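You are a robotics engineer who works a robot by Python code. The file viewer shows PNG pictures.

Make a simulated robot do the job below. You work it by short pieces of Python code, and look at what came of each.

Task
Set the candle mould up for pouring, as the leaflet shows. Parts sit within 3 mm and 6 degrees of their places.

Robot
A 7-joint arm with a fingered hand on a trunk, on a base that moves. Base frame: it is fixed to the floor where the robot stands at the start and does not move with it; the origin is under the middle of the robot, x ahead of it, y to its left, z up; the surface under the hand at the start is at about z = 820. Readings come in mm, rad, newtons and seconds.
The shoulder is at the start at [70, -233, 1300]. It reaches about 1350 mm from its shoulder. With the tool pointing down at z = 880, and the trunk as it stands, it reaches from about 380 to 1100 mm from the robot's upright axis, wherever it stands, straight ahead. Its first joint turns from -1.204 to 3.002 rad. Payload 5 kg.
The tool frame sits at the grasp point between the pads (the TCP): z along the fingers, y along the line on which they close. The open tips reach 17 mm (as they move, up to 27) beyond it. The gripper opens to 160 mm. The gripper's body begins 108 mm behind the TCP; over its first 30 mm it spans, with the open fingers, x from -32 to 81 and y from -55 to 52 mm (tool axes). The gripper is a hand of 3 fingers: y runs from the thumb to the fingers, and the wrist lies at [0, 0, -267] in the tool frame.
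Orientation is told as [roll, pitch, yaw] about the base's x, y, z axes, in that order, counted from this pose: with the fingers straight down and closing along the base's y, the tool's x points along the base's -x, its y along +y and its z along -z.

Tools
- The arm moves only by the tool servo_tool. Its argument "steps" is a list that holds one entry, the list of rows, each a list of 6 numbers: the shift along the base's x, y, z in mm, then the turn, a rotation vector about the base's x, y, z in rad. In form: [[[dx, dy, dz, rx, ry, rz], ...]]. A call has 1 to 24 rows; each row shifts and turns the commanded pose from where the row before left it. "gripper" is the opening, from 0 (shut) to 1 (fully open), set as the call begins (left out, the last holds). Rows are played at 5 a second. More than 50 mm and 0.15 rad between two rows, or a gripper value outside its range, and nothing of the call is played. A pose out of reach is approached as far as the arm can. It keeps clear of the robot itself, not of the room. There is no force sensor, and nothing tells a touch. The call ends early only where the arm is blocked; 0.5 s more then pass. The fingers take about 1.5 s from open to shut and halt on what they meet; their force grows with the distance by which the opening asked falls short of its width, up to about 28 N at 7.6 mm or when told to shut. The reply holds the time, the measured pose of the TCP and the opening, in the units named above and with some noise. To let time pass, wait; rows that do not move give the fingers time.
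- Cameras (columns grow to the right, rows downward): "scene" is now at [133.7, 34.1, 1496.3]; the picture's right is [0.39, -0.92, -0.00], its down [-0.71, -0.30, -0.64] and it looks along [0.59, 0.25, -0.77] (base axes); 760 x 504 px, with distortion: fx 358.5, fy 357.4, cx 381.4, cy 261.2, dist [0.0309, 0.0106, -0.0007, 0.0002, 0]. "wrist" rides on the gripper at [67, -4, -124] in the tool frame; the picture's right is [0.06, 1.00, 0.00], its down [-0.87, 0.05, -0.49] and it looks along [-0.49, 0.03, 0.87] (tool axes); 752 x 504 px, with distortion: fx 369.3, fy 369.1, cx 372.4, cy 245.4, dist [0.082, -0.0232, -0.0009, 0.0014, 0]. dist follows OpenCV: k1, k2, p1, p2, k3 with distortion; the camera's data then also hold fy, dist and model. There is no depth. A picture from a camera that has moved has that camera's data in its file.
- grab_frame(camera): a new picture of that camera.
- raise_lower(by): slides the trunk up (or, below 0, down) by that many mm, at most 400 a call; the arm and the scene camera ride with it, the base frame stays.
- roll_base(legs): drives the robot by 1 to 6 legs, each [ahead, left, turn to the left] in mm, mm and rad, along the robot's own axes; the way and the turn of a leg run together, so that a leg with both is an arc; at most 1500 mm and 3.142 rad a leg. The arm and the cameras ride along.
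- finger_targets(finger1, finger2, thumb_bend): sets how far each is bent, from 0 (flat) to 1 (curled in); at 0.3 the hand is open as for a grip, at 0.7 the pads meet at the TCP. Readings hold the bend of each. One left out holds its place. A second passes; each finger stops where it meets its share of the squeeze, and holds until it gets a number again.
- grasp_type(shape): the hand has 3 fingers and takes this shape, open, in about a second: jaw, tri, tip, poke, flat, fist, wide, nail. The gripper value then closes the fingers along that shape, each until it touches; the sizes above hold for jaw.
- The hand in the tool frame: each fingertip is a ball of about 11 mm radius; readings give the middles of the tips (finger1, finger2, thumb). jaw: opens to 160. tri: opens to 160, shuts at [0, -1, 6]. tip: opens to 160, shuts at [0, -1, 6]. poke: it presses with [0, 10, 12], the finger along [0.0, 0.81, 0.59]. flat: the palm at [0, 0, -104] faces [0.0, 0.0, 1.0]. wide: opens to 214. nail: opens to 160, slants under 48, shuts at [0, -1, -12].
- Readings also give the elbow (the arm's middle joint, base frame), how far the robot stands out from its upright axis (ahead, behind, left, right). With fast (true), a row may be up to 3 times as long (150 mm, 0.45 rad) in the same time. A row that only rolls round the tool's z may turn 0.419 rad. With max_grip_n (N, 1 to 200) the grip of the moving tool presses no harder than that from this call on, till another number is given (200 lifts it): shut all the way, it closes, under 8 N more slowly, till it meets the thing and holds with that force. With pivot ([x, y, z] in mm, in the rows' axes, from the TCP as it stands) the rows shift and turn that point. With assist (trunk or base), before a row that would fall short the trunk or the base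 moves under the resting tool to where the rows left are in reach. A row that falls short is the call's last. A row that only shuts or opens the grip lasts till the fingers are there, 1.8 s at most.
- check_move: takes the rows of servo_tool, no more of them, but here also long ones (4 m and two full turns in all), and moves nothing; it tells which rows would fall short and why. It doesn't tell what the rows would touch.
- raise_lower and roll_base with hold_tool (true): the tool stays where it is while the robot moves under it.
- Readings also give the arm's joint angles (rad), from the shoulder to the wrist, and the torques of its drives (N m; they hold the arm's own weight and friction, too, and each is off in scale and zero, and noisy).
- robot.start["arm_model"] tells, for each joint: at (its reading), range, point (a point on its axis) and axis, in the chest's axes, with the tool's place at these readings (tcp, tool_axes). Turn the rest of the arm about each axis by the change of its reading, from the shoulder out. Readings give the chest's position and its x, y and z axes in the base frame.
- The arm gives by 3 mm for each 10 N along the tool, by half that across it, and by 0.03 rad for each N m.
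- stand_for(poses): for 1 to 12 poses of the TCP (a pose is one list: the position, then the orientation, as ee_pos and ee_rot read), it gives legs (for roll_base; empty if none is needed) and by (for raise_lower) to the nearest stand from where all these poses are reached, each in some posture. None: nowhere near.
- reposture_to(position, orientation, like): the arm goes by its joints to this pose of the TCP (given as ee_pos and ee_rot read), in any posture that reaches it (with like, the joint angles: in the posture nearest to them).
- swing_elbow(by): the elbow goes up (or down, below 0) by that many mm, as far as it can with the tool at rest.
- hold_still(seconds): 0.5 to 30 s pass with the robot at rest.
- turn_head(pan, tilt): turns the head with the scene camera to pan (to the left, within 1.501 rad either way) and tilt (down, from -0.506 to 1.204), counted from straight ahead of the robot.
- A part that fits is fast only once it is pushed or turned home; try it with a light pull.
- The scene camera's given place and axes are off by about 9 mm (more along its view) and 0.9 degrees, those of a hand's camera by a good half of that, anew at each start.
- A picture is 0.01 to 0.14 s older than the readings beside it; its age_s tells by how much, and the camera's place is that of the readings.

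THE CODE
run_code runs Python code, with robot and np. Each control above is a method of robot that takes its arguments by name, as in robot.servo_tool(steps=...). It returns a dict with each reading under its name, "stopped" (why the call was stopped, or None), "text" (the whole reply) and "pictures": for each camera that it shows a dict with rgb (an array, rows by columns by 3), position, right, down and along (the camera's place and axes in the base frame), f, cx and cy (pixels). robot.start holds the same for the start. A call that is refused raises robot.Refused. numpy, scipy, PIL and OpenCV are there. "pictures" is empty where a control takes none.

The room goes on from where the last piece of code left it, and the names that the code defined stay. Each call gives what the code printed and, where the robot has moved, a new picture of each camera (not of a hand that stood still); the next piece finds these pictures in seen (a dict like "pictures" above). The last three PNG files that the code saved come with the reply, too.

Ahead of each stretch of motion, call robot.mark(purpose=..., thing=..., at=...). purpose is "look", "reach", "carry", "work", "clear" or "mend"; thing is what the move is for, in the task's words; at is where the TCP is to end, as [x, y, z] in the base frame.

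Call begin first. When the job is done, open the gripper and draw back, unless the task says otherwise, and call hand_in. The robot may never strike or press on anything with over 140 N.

Request:
begin()

```text
The code runs in /workdir/runs/start0.
time: 0.0
ee_pos: [387.6, 442.4, 1184.9]
ee_rot: [0.001, 0.0, 0.001]
width: 159.9
shape: jaw
bend: [0.3, 0.3, 0.3]
fingertips: [[15.7, 90.7, 6.9], [-14.8, 89.9, 6.6], [-1.3, -92.2, 5.6]]
joint angles: [2.126, -0.405, -1.445, 1.604, -1.44, 0.499, 2.075]
joint torques: [29.68, 19.21, 18.23, -9.6, -0.25, -0.14, -0.07]
elbow: [493.2, 23.1, 1567.1]
trunk travel left (down, up): [-690.0, 250.0]
robot x, y, heading: [6.3, -2.6, -0.002]
stands out: [598.0, 280.0, 545.0, 323.0]
chest position: [4.4, 1.0, 1298.9]
chest axes: [[1.0, 0.0, -0.0035], [0.0, 1.0, -0.0007], [0.0035, 0.0007, 1.0]]
head pan, tilt: [0.398, 0.874]
at 0 s; pictures: scene, wrist
```

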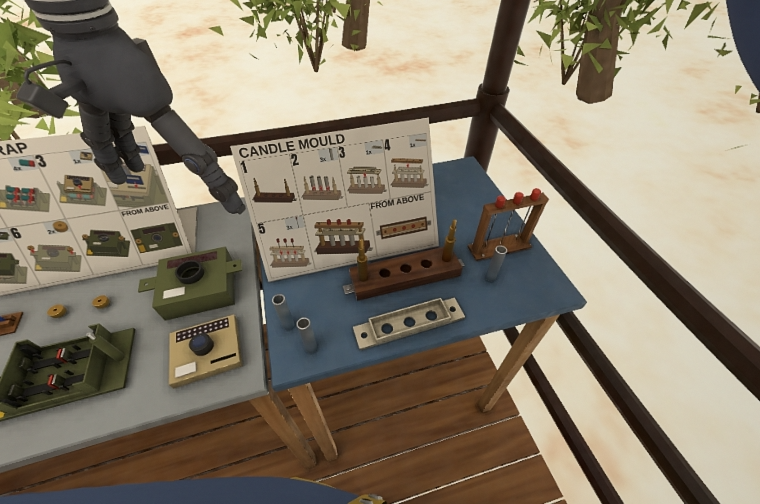

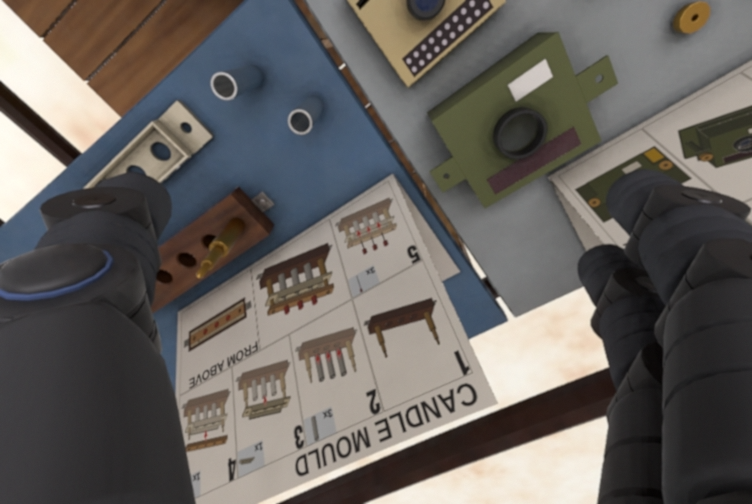

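```python
from PIL import Image
import cv2, json
print(robot.start.keys())
print(robot.start['arm_model'])
P=robot.start['pictures']
for k in P:
    print(k,{a:b for a,b in P[k].items() if a!='rgb'})
def crop(img,box,s,name):
    im=Image.fromarray(img).crop(box)
    im=im.resize((int(im.width*s),int(im.height*s)),Image.LANCZOS); im.save(name)
crop(P['scene']['rgb'],(225,110,450,290),6,'a.png')
crop(P['scene']['rgb'],(250,170,600,400),4,'b.png')
crop(P['wrist']['rgb'][::-1,::-1].copy(),(240,0,600,340),4,'c.png')
```

```text
dict_keys(['stopped', 'text', 'time', 'ee_pos', 'ee_rot', 'width', 'shape', 'bend', 'fingertips', 'joint angles', 'joint torques', 'elbow', 'trunk travel left (down, up)', 'robot x, y, heading', 'stands out', 'chest position', 'chest axes', 'head pan, tilt', 'pictures', 'arm_model'])
{'at': [2.12511, -0.40509, -1.44531, 1.60343, -1.44042, 0.49864, 2.07432], 'range': [[-1.15192, 2.96706], [-0.40143, 2.56563], [-2.56563, 2.56563], [0.03491, 2.51327], [-1.46608, 1.46608], [-2.00713, 2.00713], [-3.00197, 3.00197]], 'point': [[65.5, -146.2, 0.7], [65.5, -234.1, 0.6], [196.8, -167.8, 82.6], [488.4, 21.4, 270.2], [337.7, 418.5, 239.2], [377.7, 440.3, 156.7], [378.0, 440.3, 101.7]], 'axis': [[0.0, -1.0, -0.0007], [0.5293, 0.0006, -0.8484], [0.7798, 0.3938, 0.4867], [-0.4833, -0.1157, 0.8678], [0.7663, 0.4234, 0.4832], [-0.4825, 0.8759, -0.0022], [0.006, 0.0008, -1.0]], 'slides': [False, False, False, False, False, False, False], 'tcp': [379.3, 440.5, -110.0], 'tool_axes': [[-1.0, 0.0, -0.006], [0.0, 1.0, 0.0008], [0.006, 0.0008, -1.0]]}
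scene {'position': array([ 133.7,   34.1, 1496.3]), 'right': array([ 3.877e-01, -9.218e-01, -7.000e-04]), 'down': array([-0.709 , -0.2977, -0.6393]), 'along': array([ 0.5891,  0.2484, -0.769 ]), 'f': 358.5, 'cx': 381.4, 'cy': 261.2, 'fy': 357.4, 'dist': array([ 0.0309,  0.0106, -0.0007,  0.0002,  0.    ]), 'model': 'radial', 'age_s': 0.045}
wrist {'position': array([ 320. ,  436.9, 1310.9]), 'right': array([-6.240e-02,  9.981e-01, -7.000e-04]), 'down': array([0.8698, 0.0547, 0.4903]), 'along': array([ 0.4894,  0.03  , -0.8715]), 'f': 369.3, 'cx': 372.4, 'cy': 245.4, 'fy': 369.1, 'dist': array([ 0.082 , -0.0232, -0.0009,  0.0014,  0.    ]), 'model': 'radial', 'age_s': 0.024}
at 0 s; pictures: a.png, b.png, c.png
```

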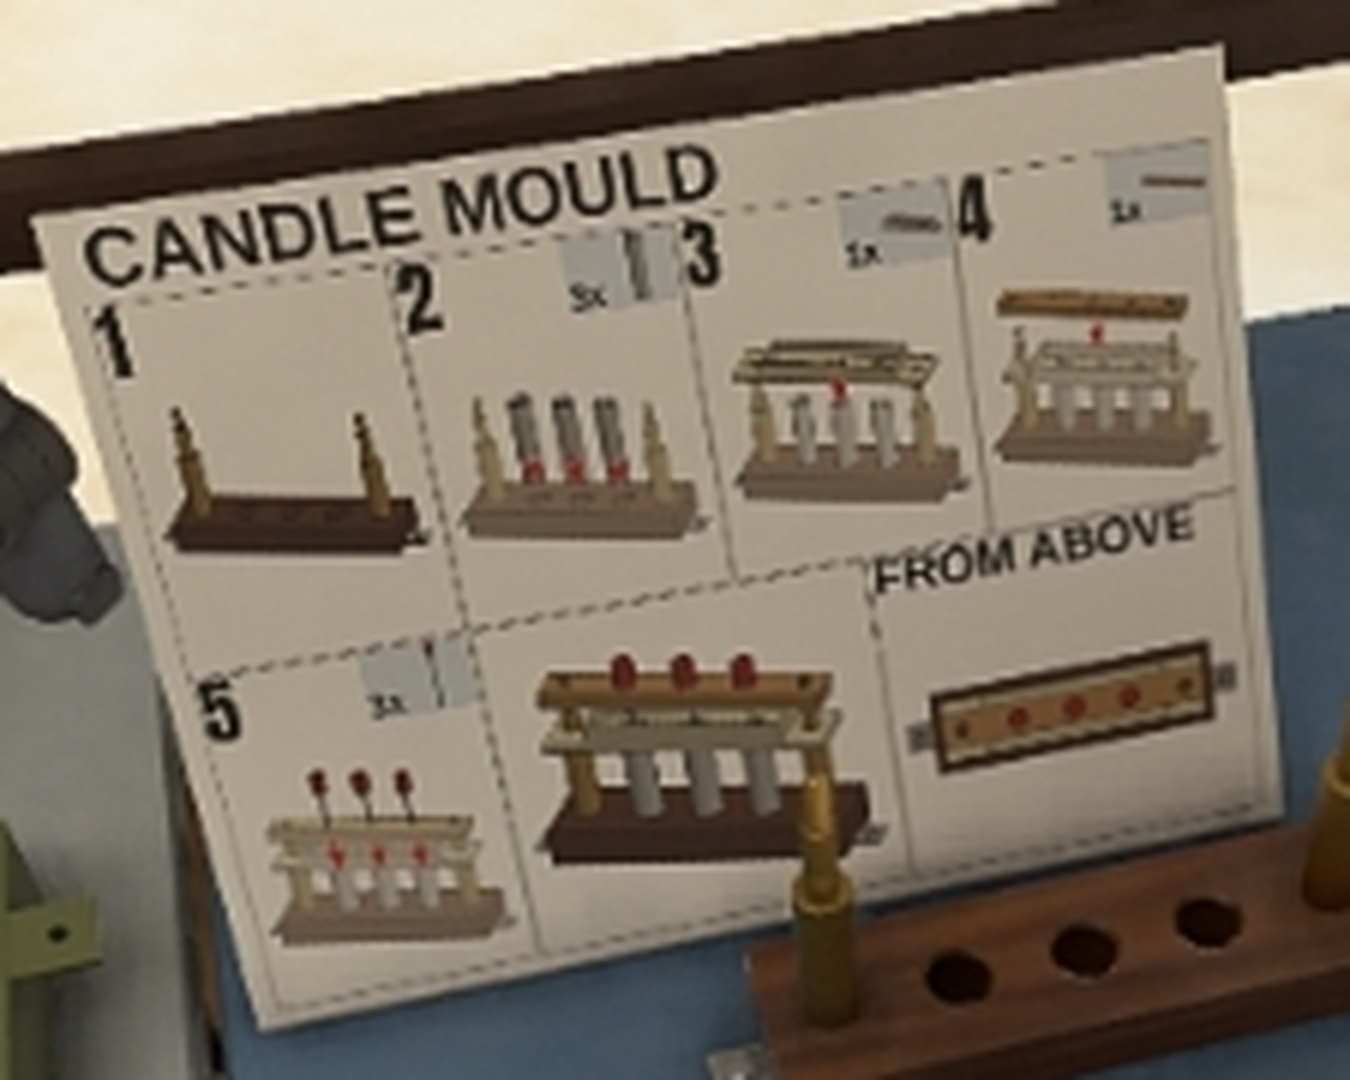

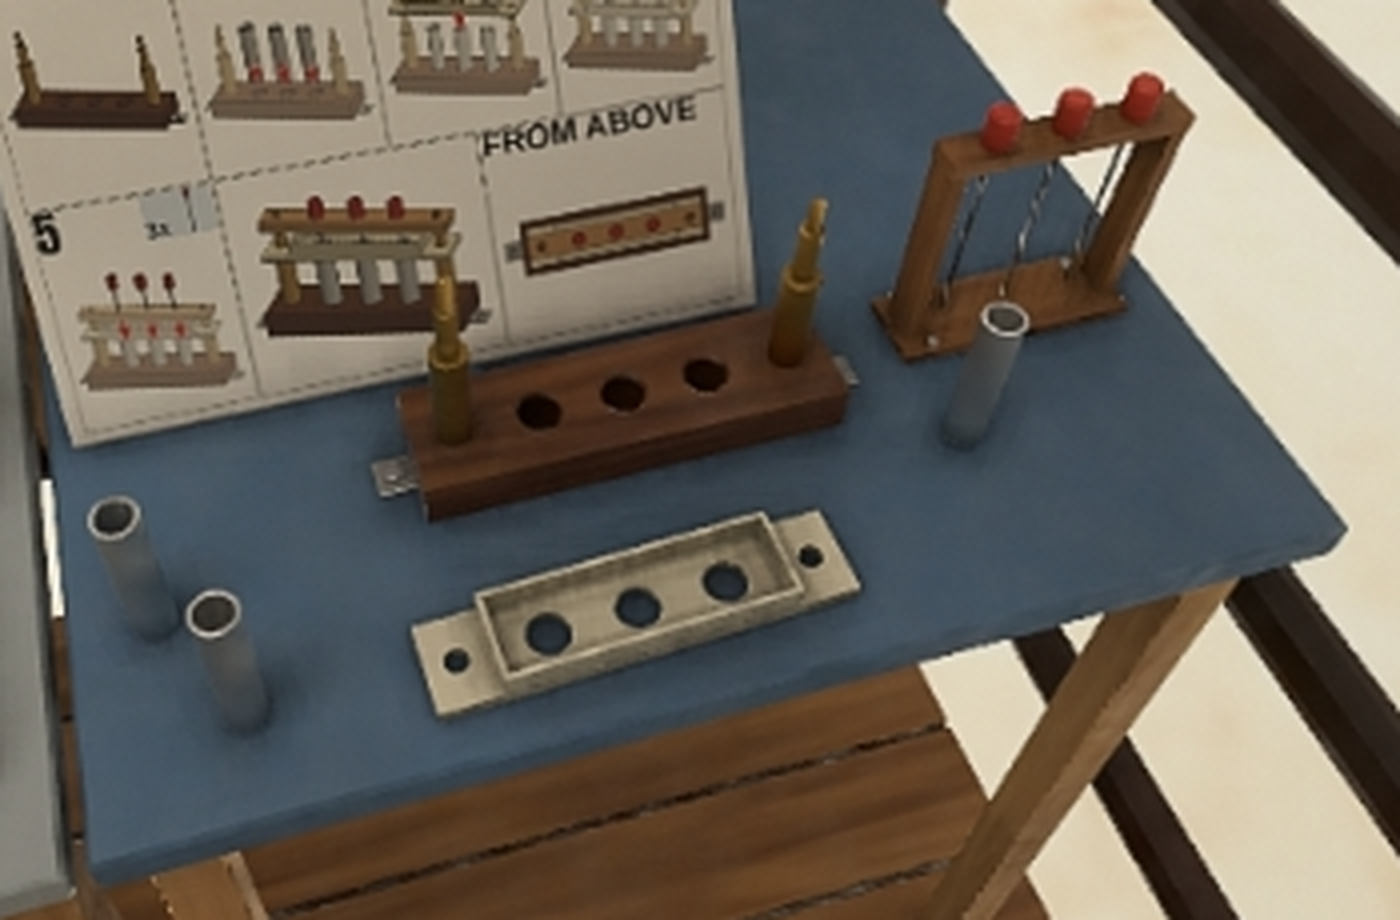

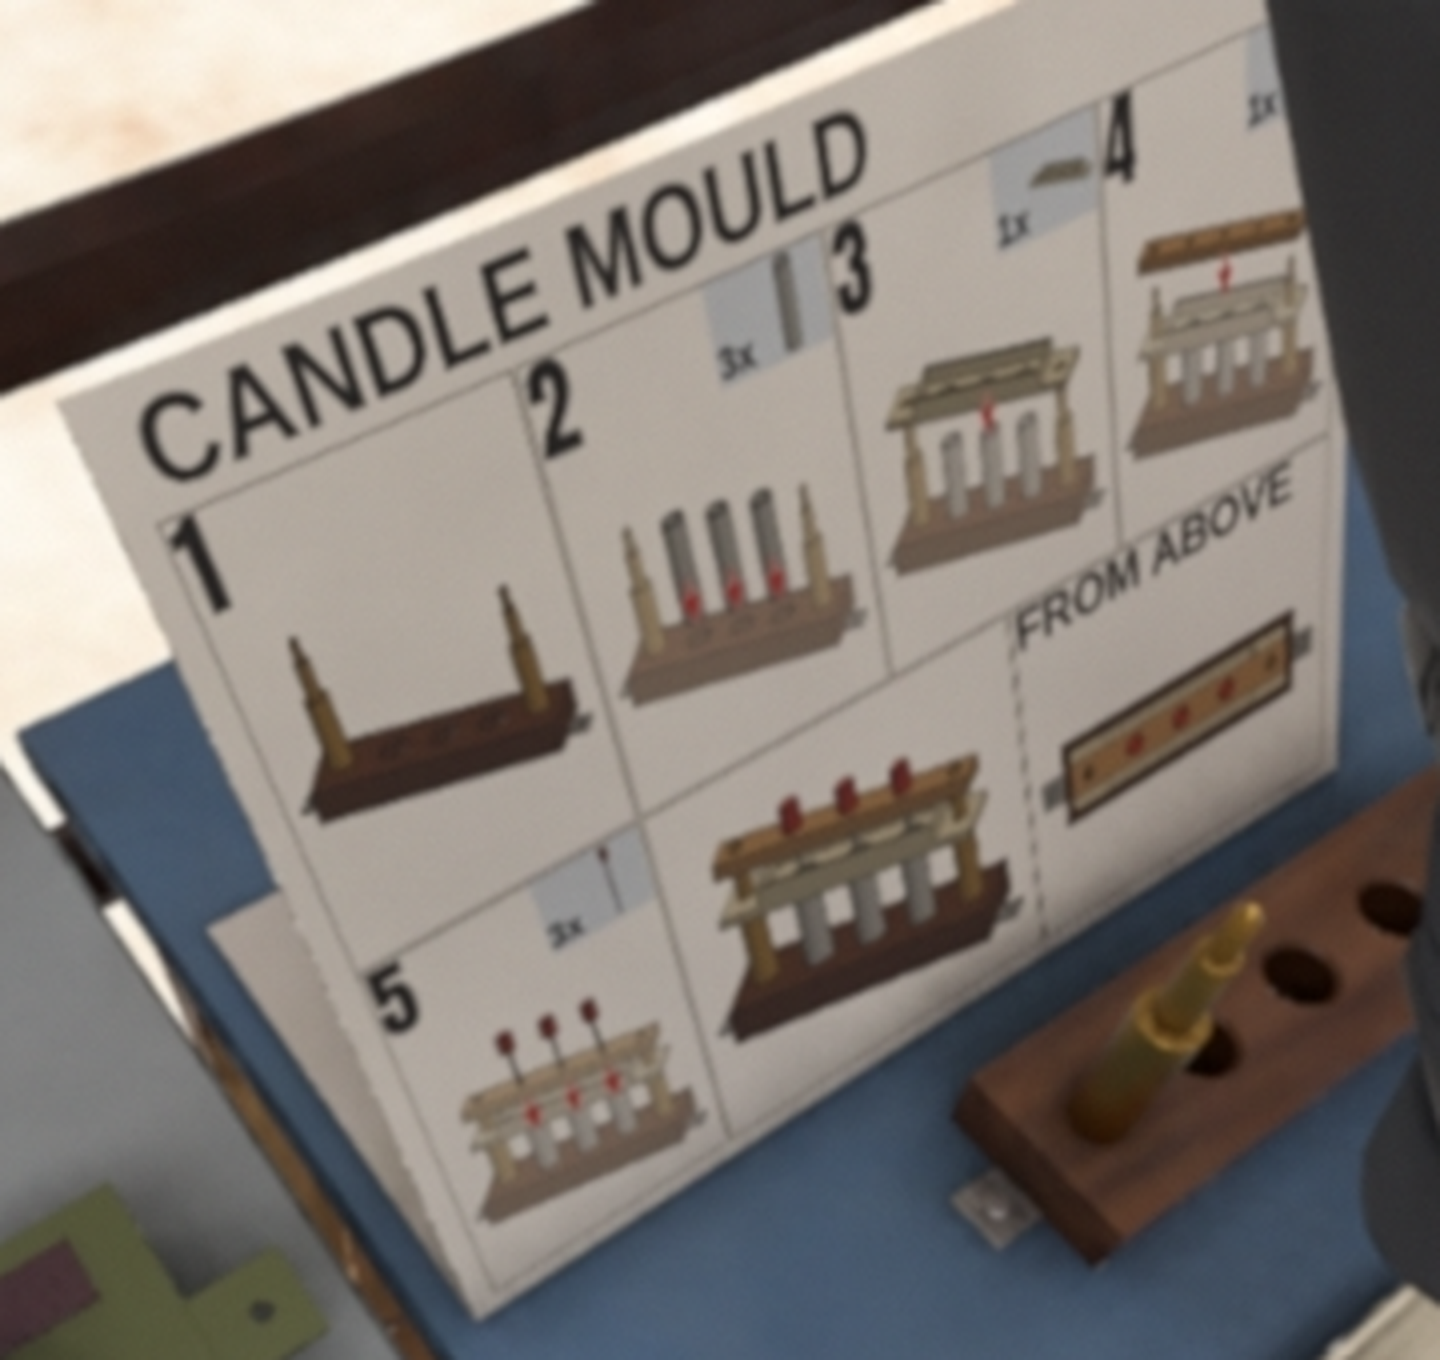

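```python
def Kd(c):
    K=np.array([[c['f'],0,c['cx']],[0,c.get('fy',c['f']),c['cy']],[0,0,1.]])
    return K,np.array(c['dist'],float)
def Rc(c): return np.stack([c['right'],c['down'],c['along']],1).astype(float)
def ray(c,u,v):
    K,d=Kd(c)
    p=cv2.undistortPointsIter(np.array([[[u,v]]],float),K,d,None,None,(3,50,1e-9))[0,0]
    r=Rc(c)@np.array([p[0],p[1],1.]); return np.array(c['position'],float),r/np.linalg.norm(r)
def onz(c,u,v,z):
    o,r=ray(c,u,v); return o+r*(z-o[2])/r[2]
def proj(c,X):
    K,d=Kd(c); X=np.atleast_2d(np.array(X,float))
    Y=(X-c['position'])@Rc(c)
    return cv2.projectPoints(Y,np.zeros(3),np.zeros(3),K,d)[0][:,0]
def tri(obs):
    A=np.zeros((3,3));b=np.zeros(3)
    rs=[ray(*o) for o in obs]
    for o,r in rs:
        M=np.eye(3)-np.outer(r,r);A+=M;b+=M@o
    X=np.linalg.solve(A,b)
    return X,[round(float(np.linalg.norm(np.cross(X-o,r))),1) for o,r in rs]
np.set_printoptions(precision=1,suppress=True)
S0=P['scene'];W0=P['wrist']
for n,a,b in [('tube1top',(278.5,299),(300.5,121)),('tube2top',(303.5,323),(223.5,85)),('trayhole',(364,335),(186,128)),('tab',(348.5,289.5),(263,201)),('posttip',(361,239),(199,277)),('leafcorner',(268,281),(392,174)),('leaftop',(230.5,146),(497,404))]:
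    print(n,*tri([(S0,*a),(W0,*b)]))
for n,a in dict(cornerFL=(273,386),cornerFR=(586,302),backR=(472,157),trayL=(364,335),trayR=(452.5,309),tube3=(490,279),rack=(500,246),wood=(10,322)).items(): print(n,onz(S0,*a,820))
crop(S0['rgb'],(0,130,260,450),4,'a.png')
crop(S0['rgb'],(440,170,580,300),8,'b.png')
```

```text
tube1top [405.6 366.5 920.2] [5.8, 5.8]
tube2top [378.  294.9 921.5] [5.8, 5.8]
trayhole [443.7 207.5 826. ] [5.2, 5.2]
tab [540.6 291.2 816. ] [5.3, 5.3]
posttip [565.3 261.9 974.5] [4.4, 4.4]
leafcorner [485.7 471.7 824.1] [5.2, 5.2]
leaftop [ 615.9  572.  1077.3] [1.8, 1.8]
cornerFL [288.3 322.2 820. ]
cornerFR [ 718.4 -211.2  820. ]
backR [1167.1  153.4  820. ]
trayL [452. 208. 820.]
trayR [585.7  54.8 820. ]
tube3 [700.2  -3.7 820. ]
rack [814.3  -4.9 820. ]
wood [201.2 898.9 820. ]
at 0 s; pictures: a.png, b.png
```

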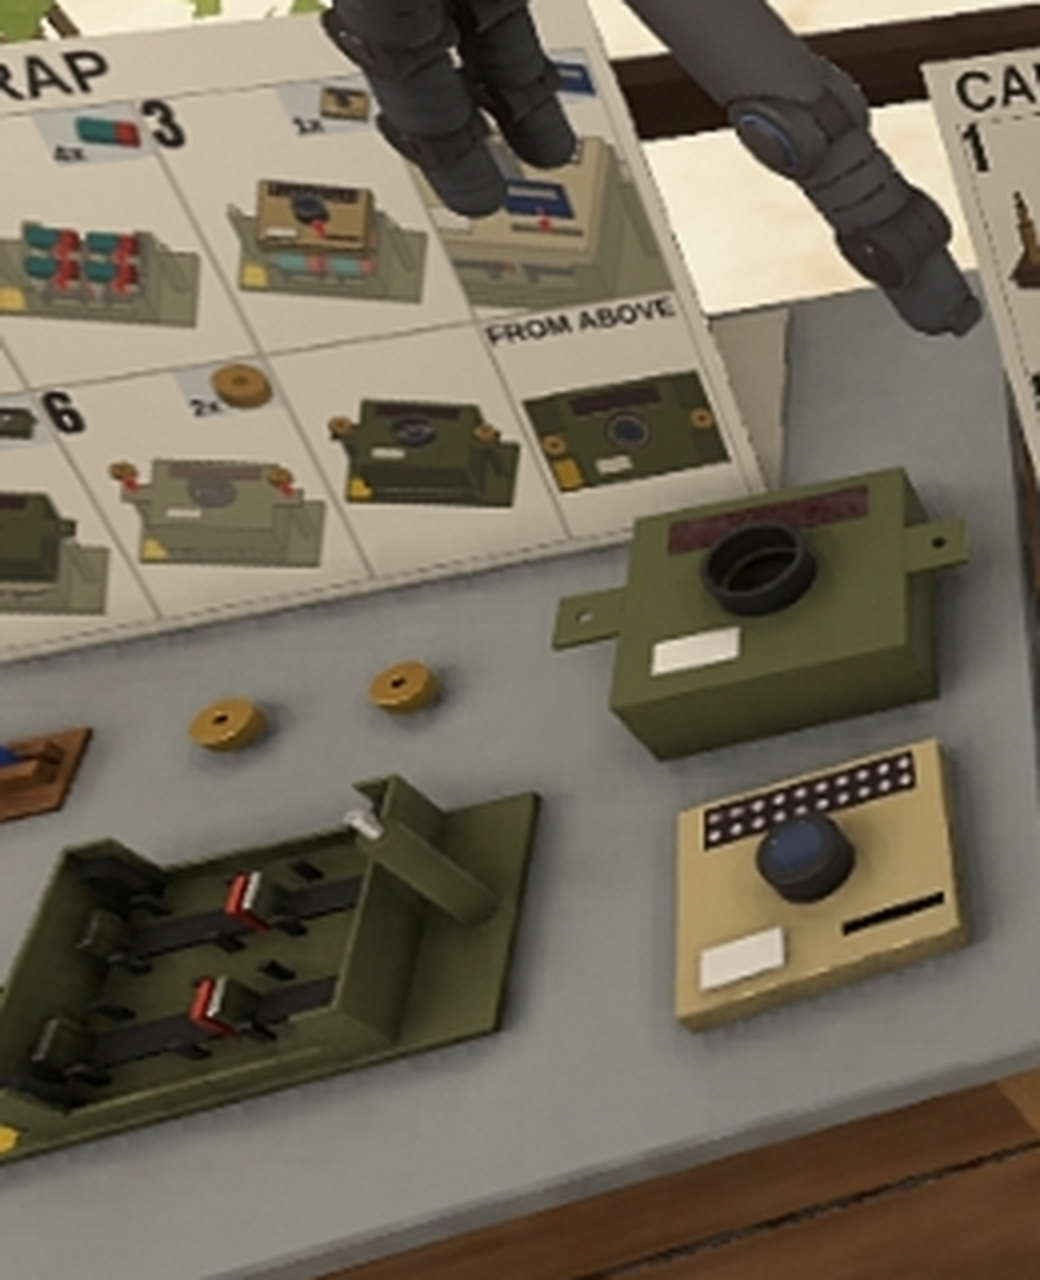

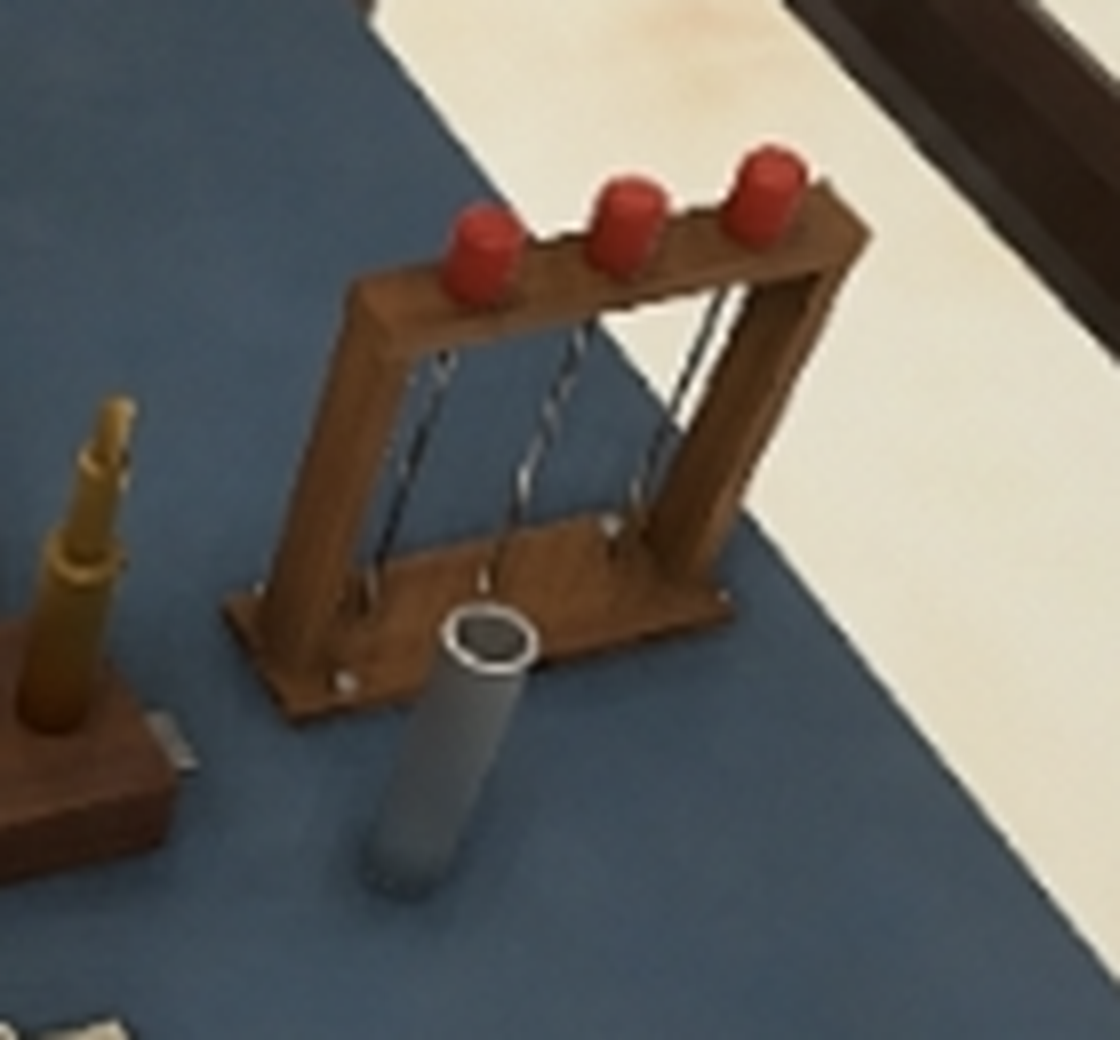

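```python
robot.mark(purpose="look",thing="wooden wick bar",at=[387.6,442.4,1184.9])
r=robot.turn_head(pan=1.35,tilt=0.7)
print(r['text'])
S1=r['pictures']['scene']
crop(S1['rgb'],(0,0,760,504),2,'a.png')
```

```text
time: 1.6
ee_pos: [387.9, 442.9, 1184.6]
ee_rot: [-0.001, 0.0, 0.001]
width: 159.9
shape: jaw
bend: [0.3, 0.3, 0.3]
fingertips: [[15.7, 90.7, 6.9], [-14.8, 89.9, 6.6], [-1.3, -92.2, 5.6]]
joint angles: [2.124, -0.407, -1.447, 1.6, -1.44, 0.499, 2.072]
joint torques: [30.72, 19.65, 17.33, -10.22, 0.0, -0.07, 0.09]
elbow: [495.2, 21.7, 1568.4]
trunk travel left (down, up): [-690.0, 250.0]
robot x, y, heading: [6.3, -2.6, -0.002]
stands out: [598.0, 280.0, 545.0, 323.0]
chest position: [4.4, 1.0, 1298.9]
chest axes: [[1.0, 0.0, -0.0035], [0.0, 1.0, -0.0007], [0.0035, 0.0007, 1.0]]
head pan, tilt: [1.347, 0.702]
Traceback (most recent call last):
  File "code3", line 5, in <module>
    S1=r['pictures']['scene']
       ~~~~~~~~~~~~~^^^^^^^^^
KeyError: 'scene'
at 2 s; pictures: scene, wrist
```

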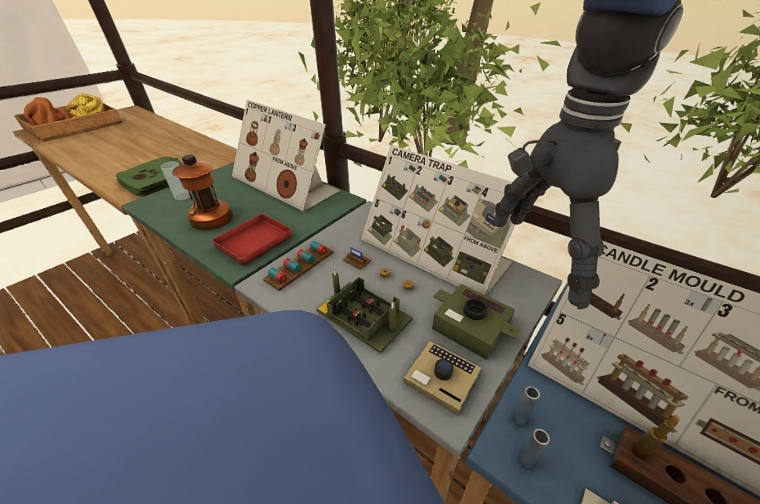

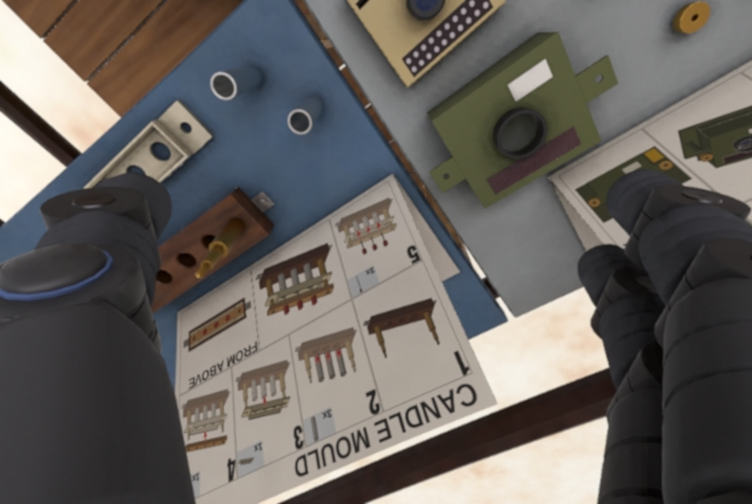

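```python
S1=seen['scene'];W1=seen['wrist']
crop(S1['rgb'],(0,70,380,322),4,'a.png')
crop(S1['rgb'],(380,230,760,504),4,'b.png')
r=robot.turn_head(pan=-0.6,tilt=0.8)
```

```text
at 4 s; pictures: scene, wrist, a.png, b.png
```

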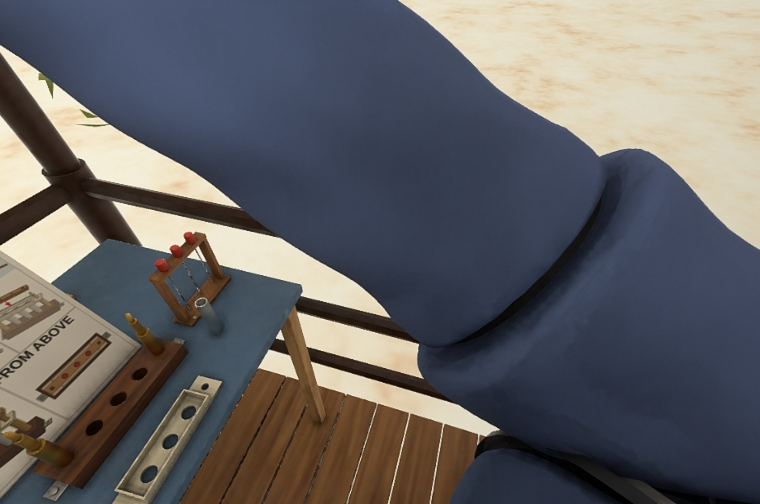

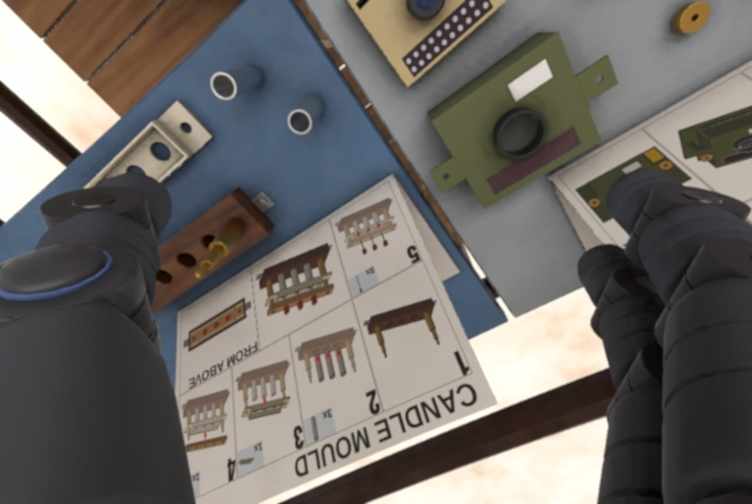

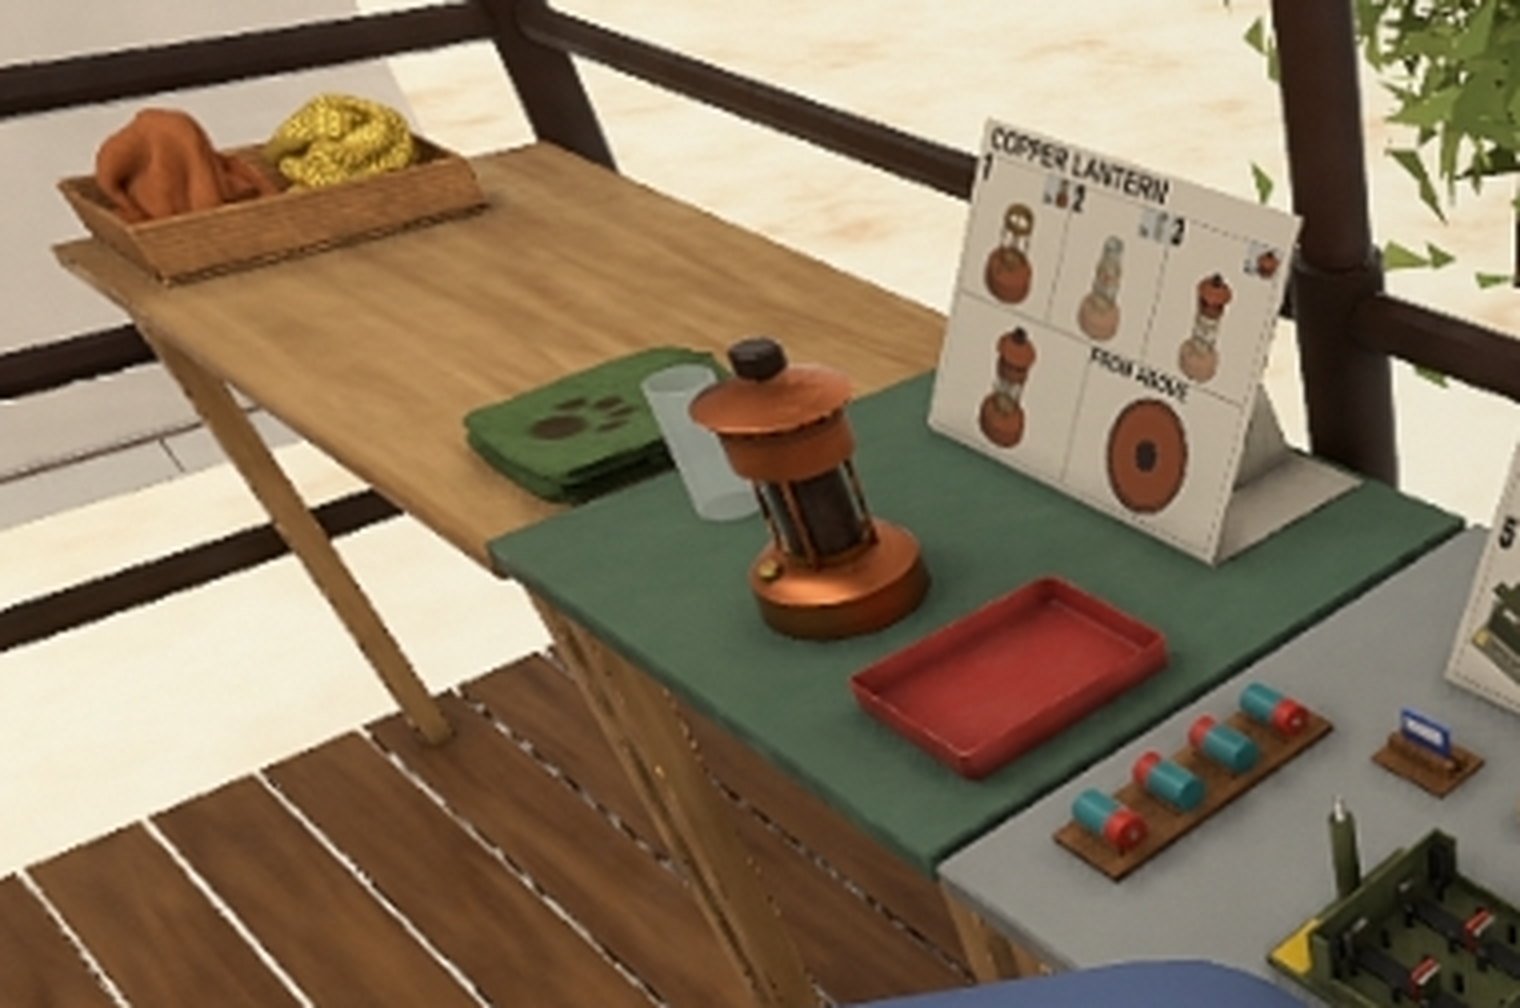

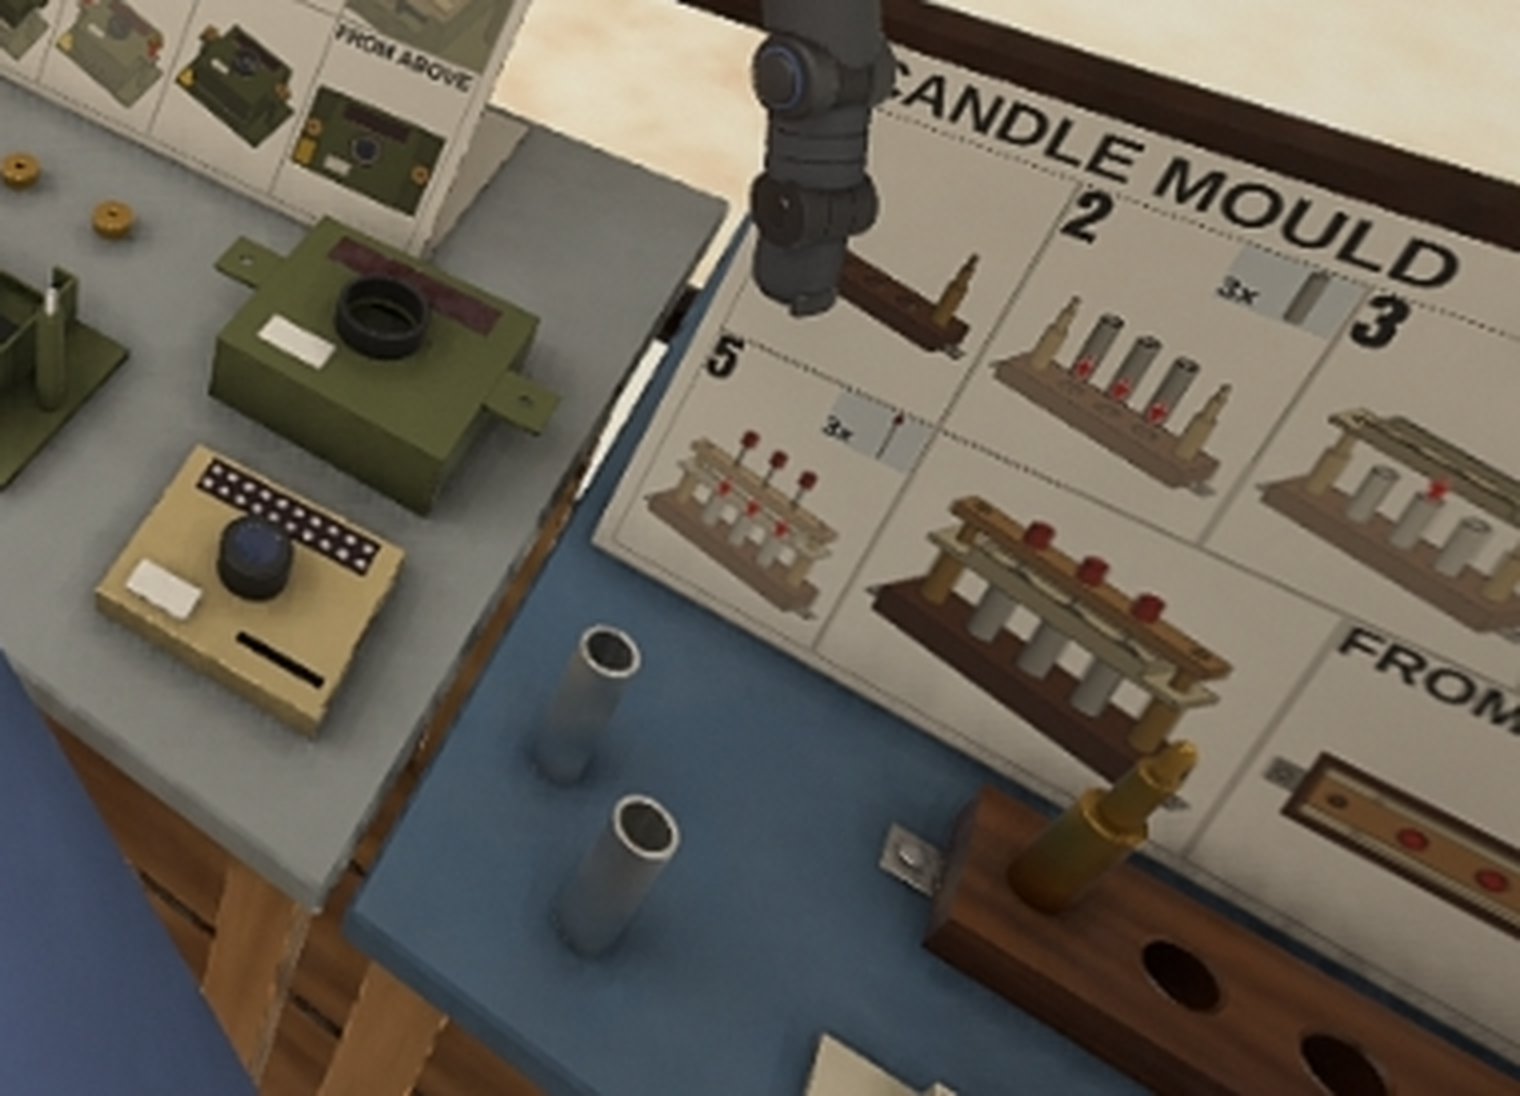

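```python
S2=seen['scene']
crop(S2['rgb'],(0,200,330,504),4,'a.png')
# table frame
O=np.array([288.3,322.2,820.]); eu=np.array([718.4-288.3,-211.2-322.2,0]);eu/=np.linalg.norm(eu); en=np.array([-eu[1],eu[0],0])
print(eu*100,en*100)
def ortho(c,z,u0,u1,n0,n1,s,interp=cv2.INTER_CUBIC):
    us=np.arange(u0,u1,1/s);ns=np.arange(n1,n0,-1/s)
    U,N=np.meshgrid(us,ns)
    X=O[None,None]+U[...,None]*eu+N[...,None]*en; X[...,2]=z
    Y=(X.reshape(-1,3)-c['position'])@Rc(c)
    K,d=Kd(c)
    x=Y[:,0]/Y[:,2];y=Y[:,1]/Y[:,2];r2=x*x+y*y
    k=1+d[0]*r2+d[1]*r2**2
    xd=x*k+2*d[2]*x*y+d[3]*(r2+2*x*x);yd=y*k+d[2]*(r2+2*y*y)+2*d[3]*x*y
    px=(xd*K[0,0]+K[0,2]);py=(yd*K[1,1]+K[1,2])
    bad=(Y[:,2]<=0)|(r2>2.2);px[bad]=-10
    return cv2.remap(c['rgb'],px.reshape(U.shape).astype(np.float32),py.reshape(U.shape).astype(np.float32),interp)
a=ortho(S0,820,-100,800,-50,650,1);b=ortho(W0,820,-100,800,-50,650,1)
Image.fromarray(np.hstack([a,b])).save('b.png')
```

```text
[ 62.8 -77.8   0. ] [77.8 62.8  0. ]
at 4 s; pictures: a.png, b.png
```

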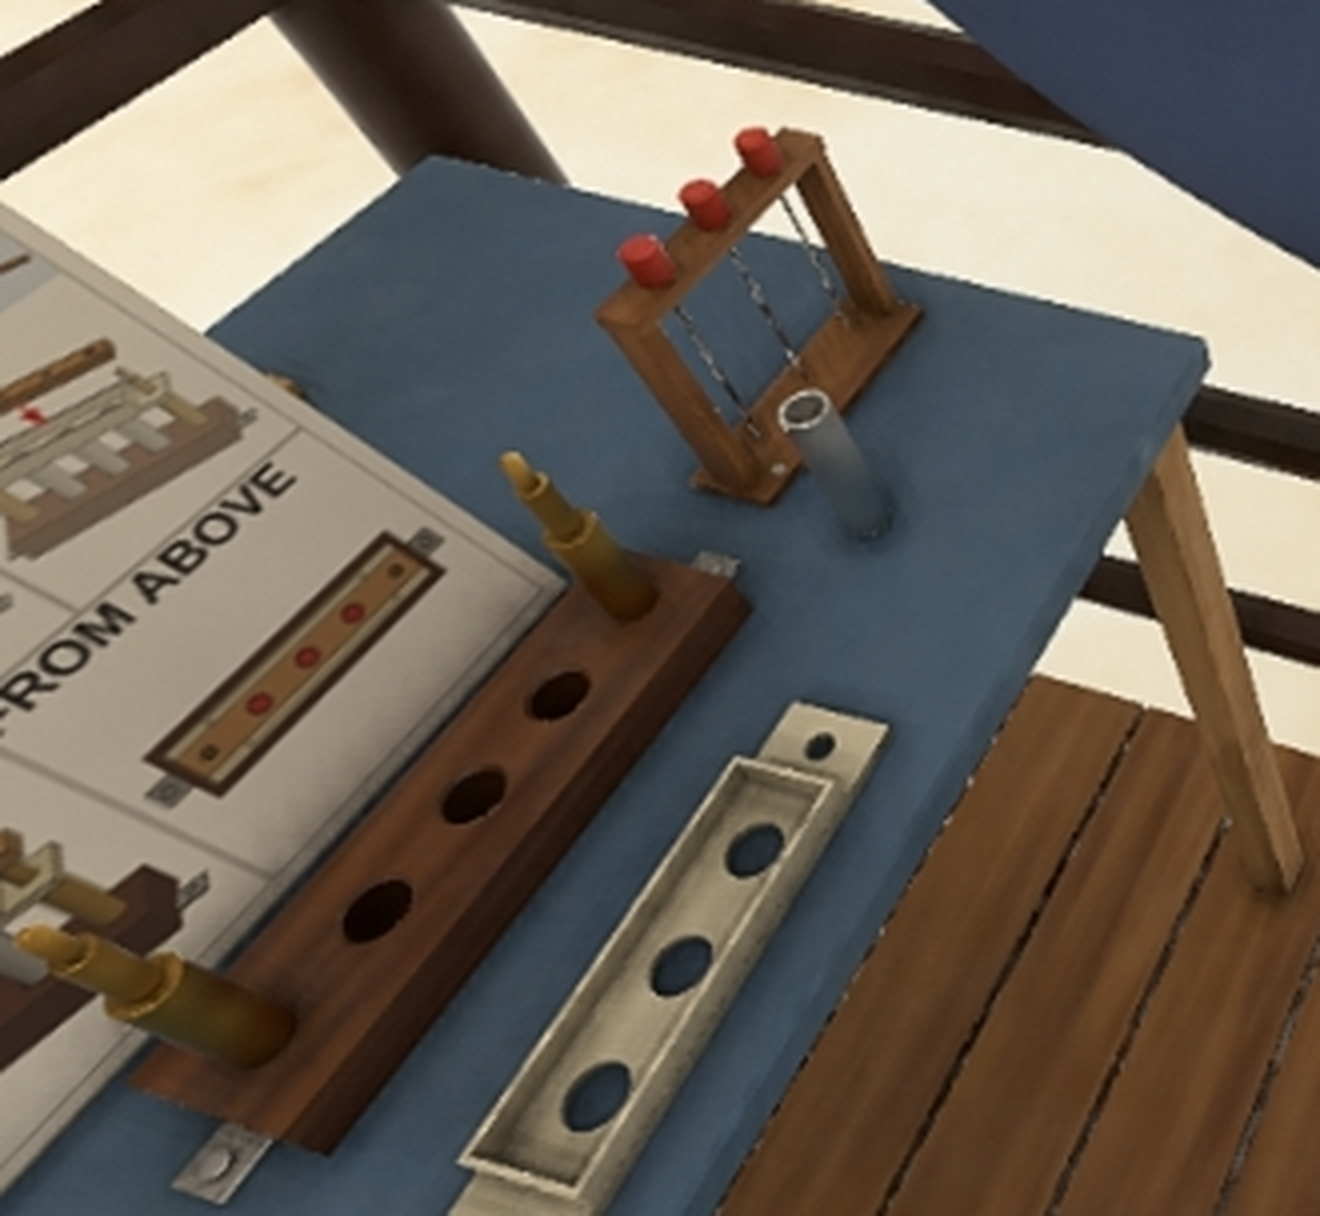

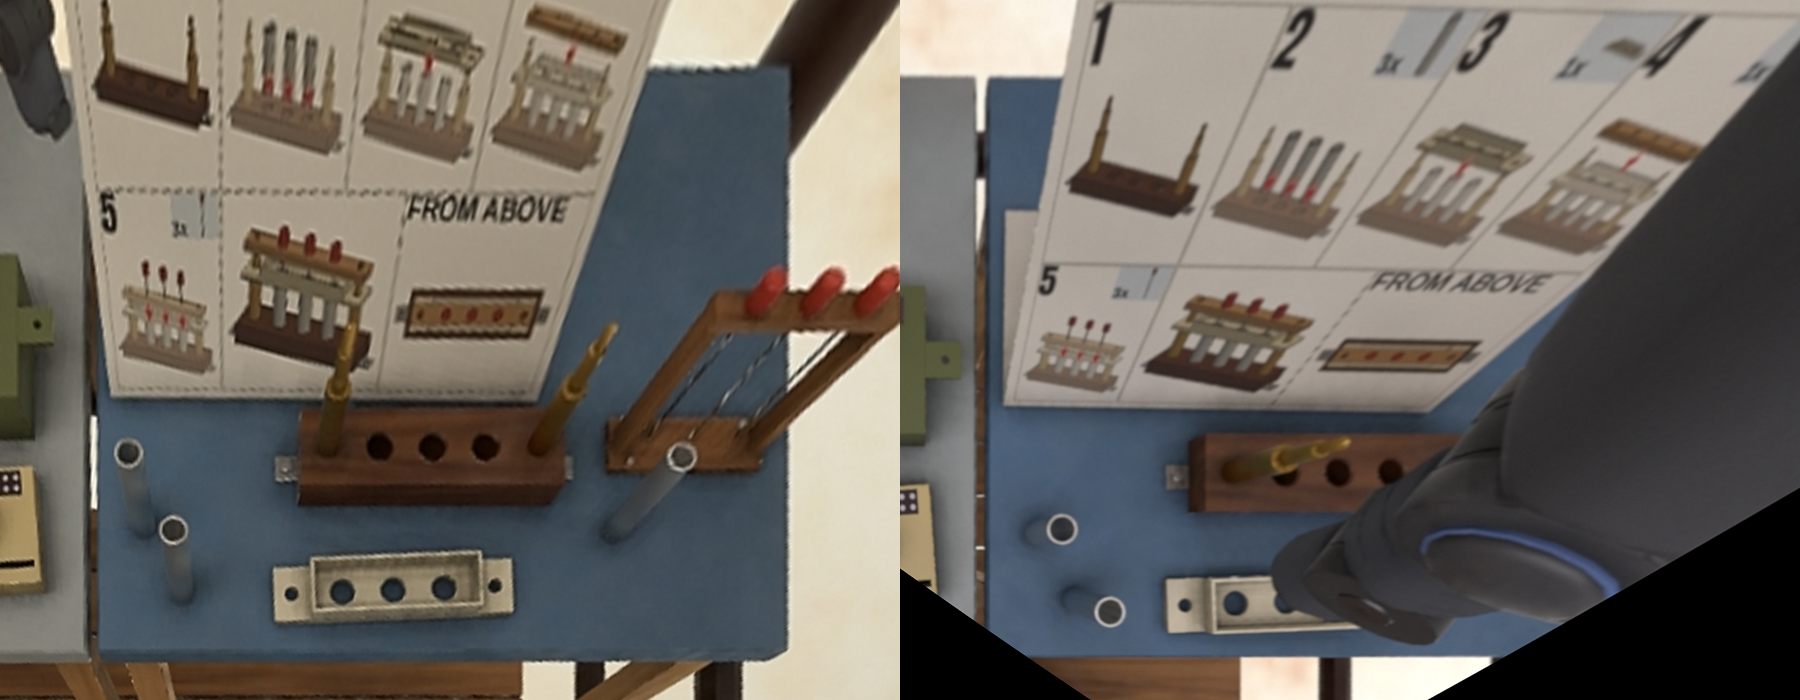

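```python
def T(X): X=np.array(X,float); return np.array([(X-O)@eu,(X-O)@en,X[2]])
def B(u,n,z): X=O+u*eu+n*en; X=X.copy();X[2]=z; return X
x=onz(S2,71,296,830);print(x,T(x))
crop(S2['rgb'],(50,275,100,320),20,'a.png')
print(S2['position'],T(S2['position']),T(S0['position']),T([6.3,-2.6,0]))
for n,a in dict(lbl=(268,281),lbr=(438,246)).items(): print(n,T(onz(S0,*a,820)))
print(T([615.9,572,1077.3]))
print(robot.stand_for.__doc__)
```

```text
[979.1 241.1 830. ] [496.8 486.8 830. ]
[ 129.2  -49.6 1503. ] [ 189.6 -357.2 1503. ] [ 127.2 -301.2 1496.3] [  75.8 -423.4    0. ]
lbl [ 10.8 254.7 820. ]
lbr [434.4 247.7 820. ]
[  11.2  411.8 1077.3]
None
at 4 s; pictures: a.png
```

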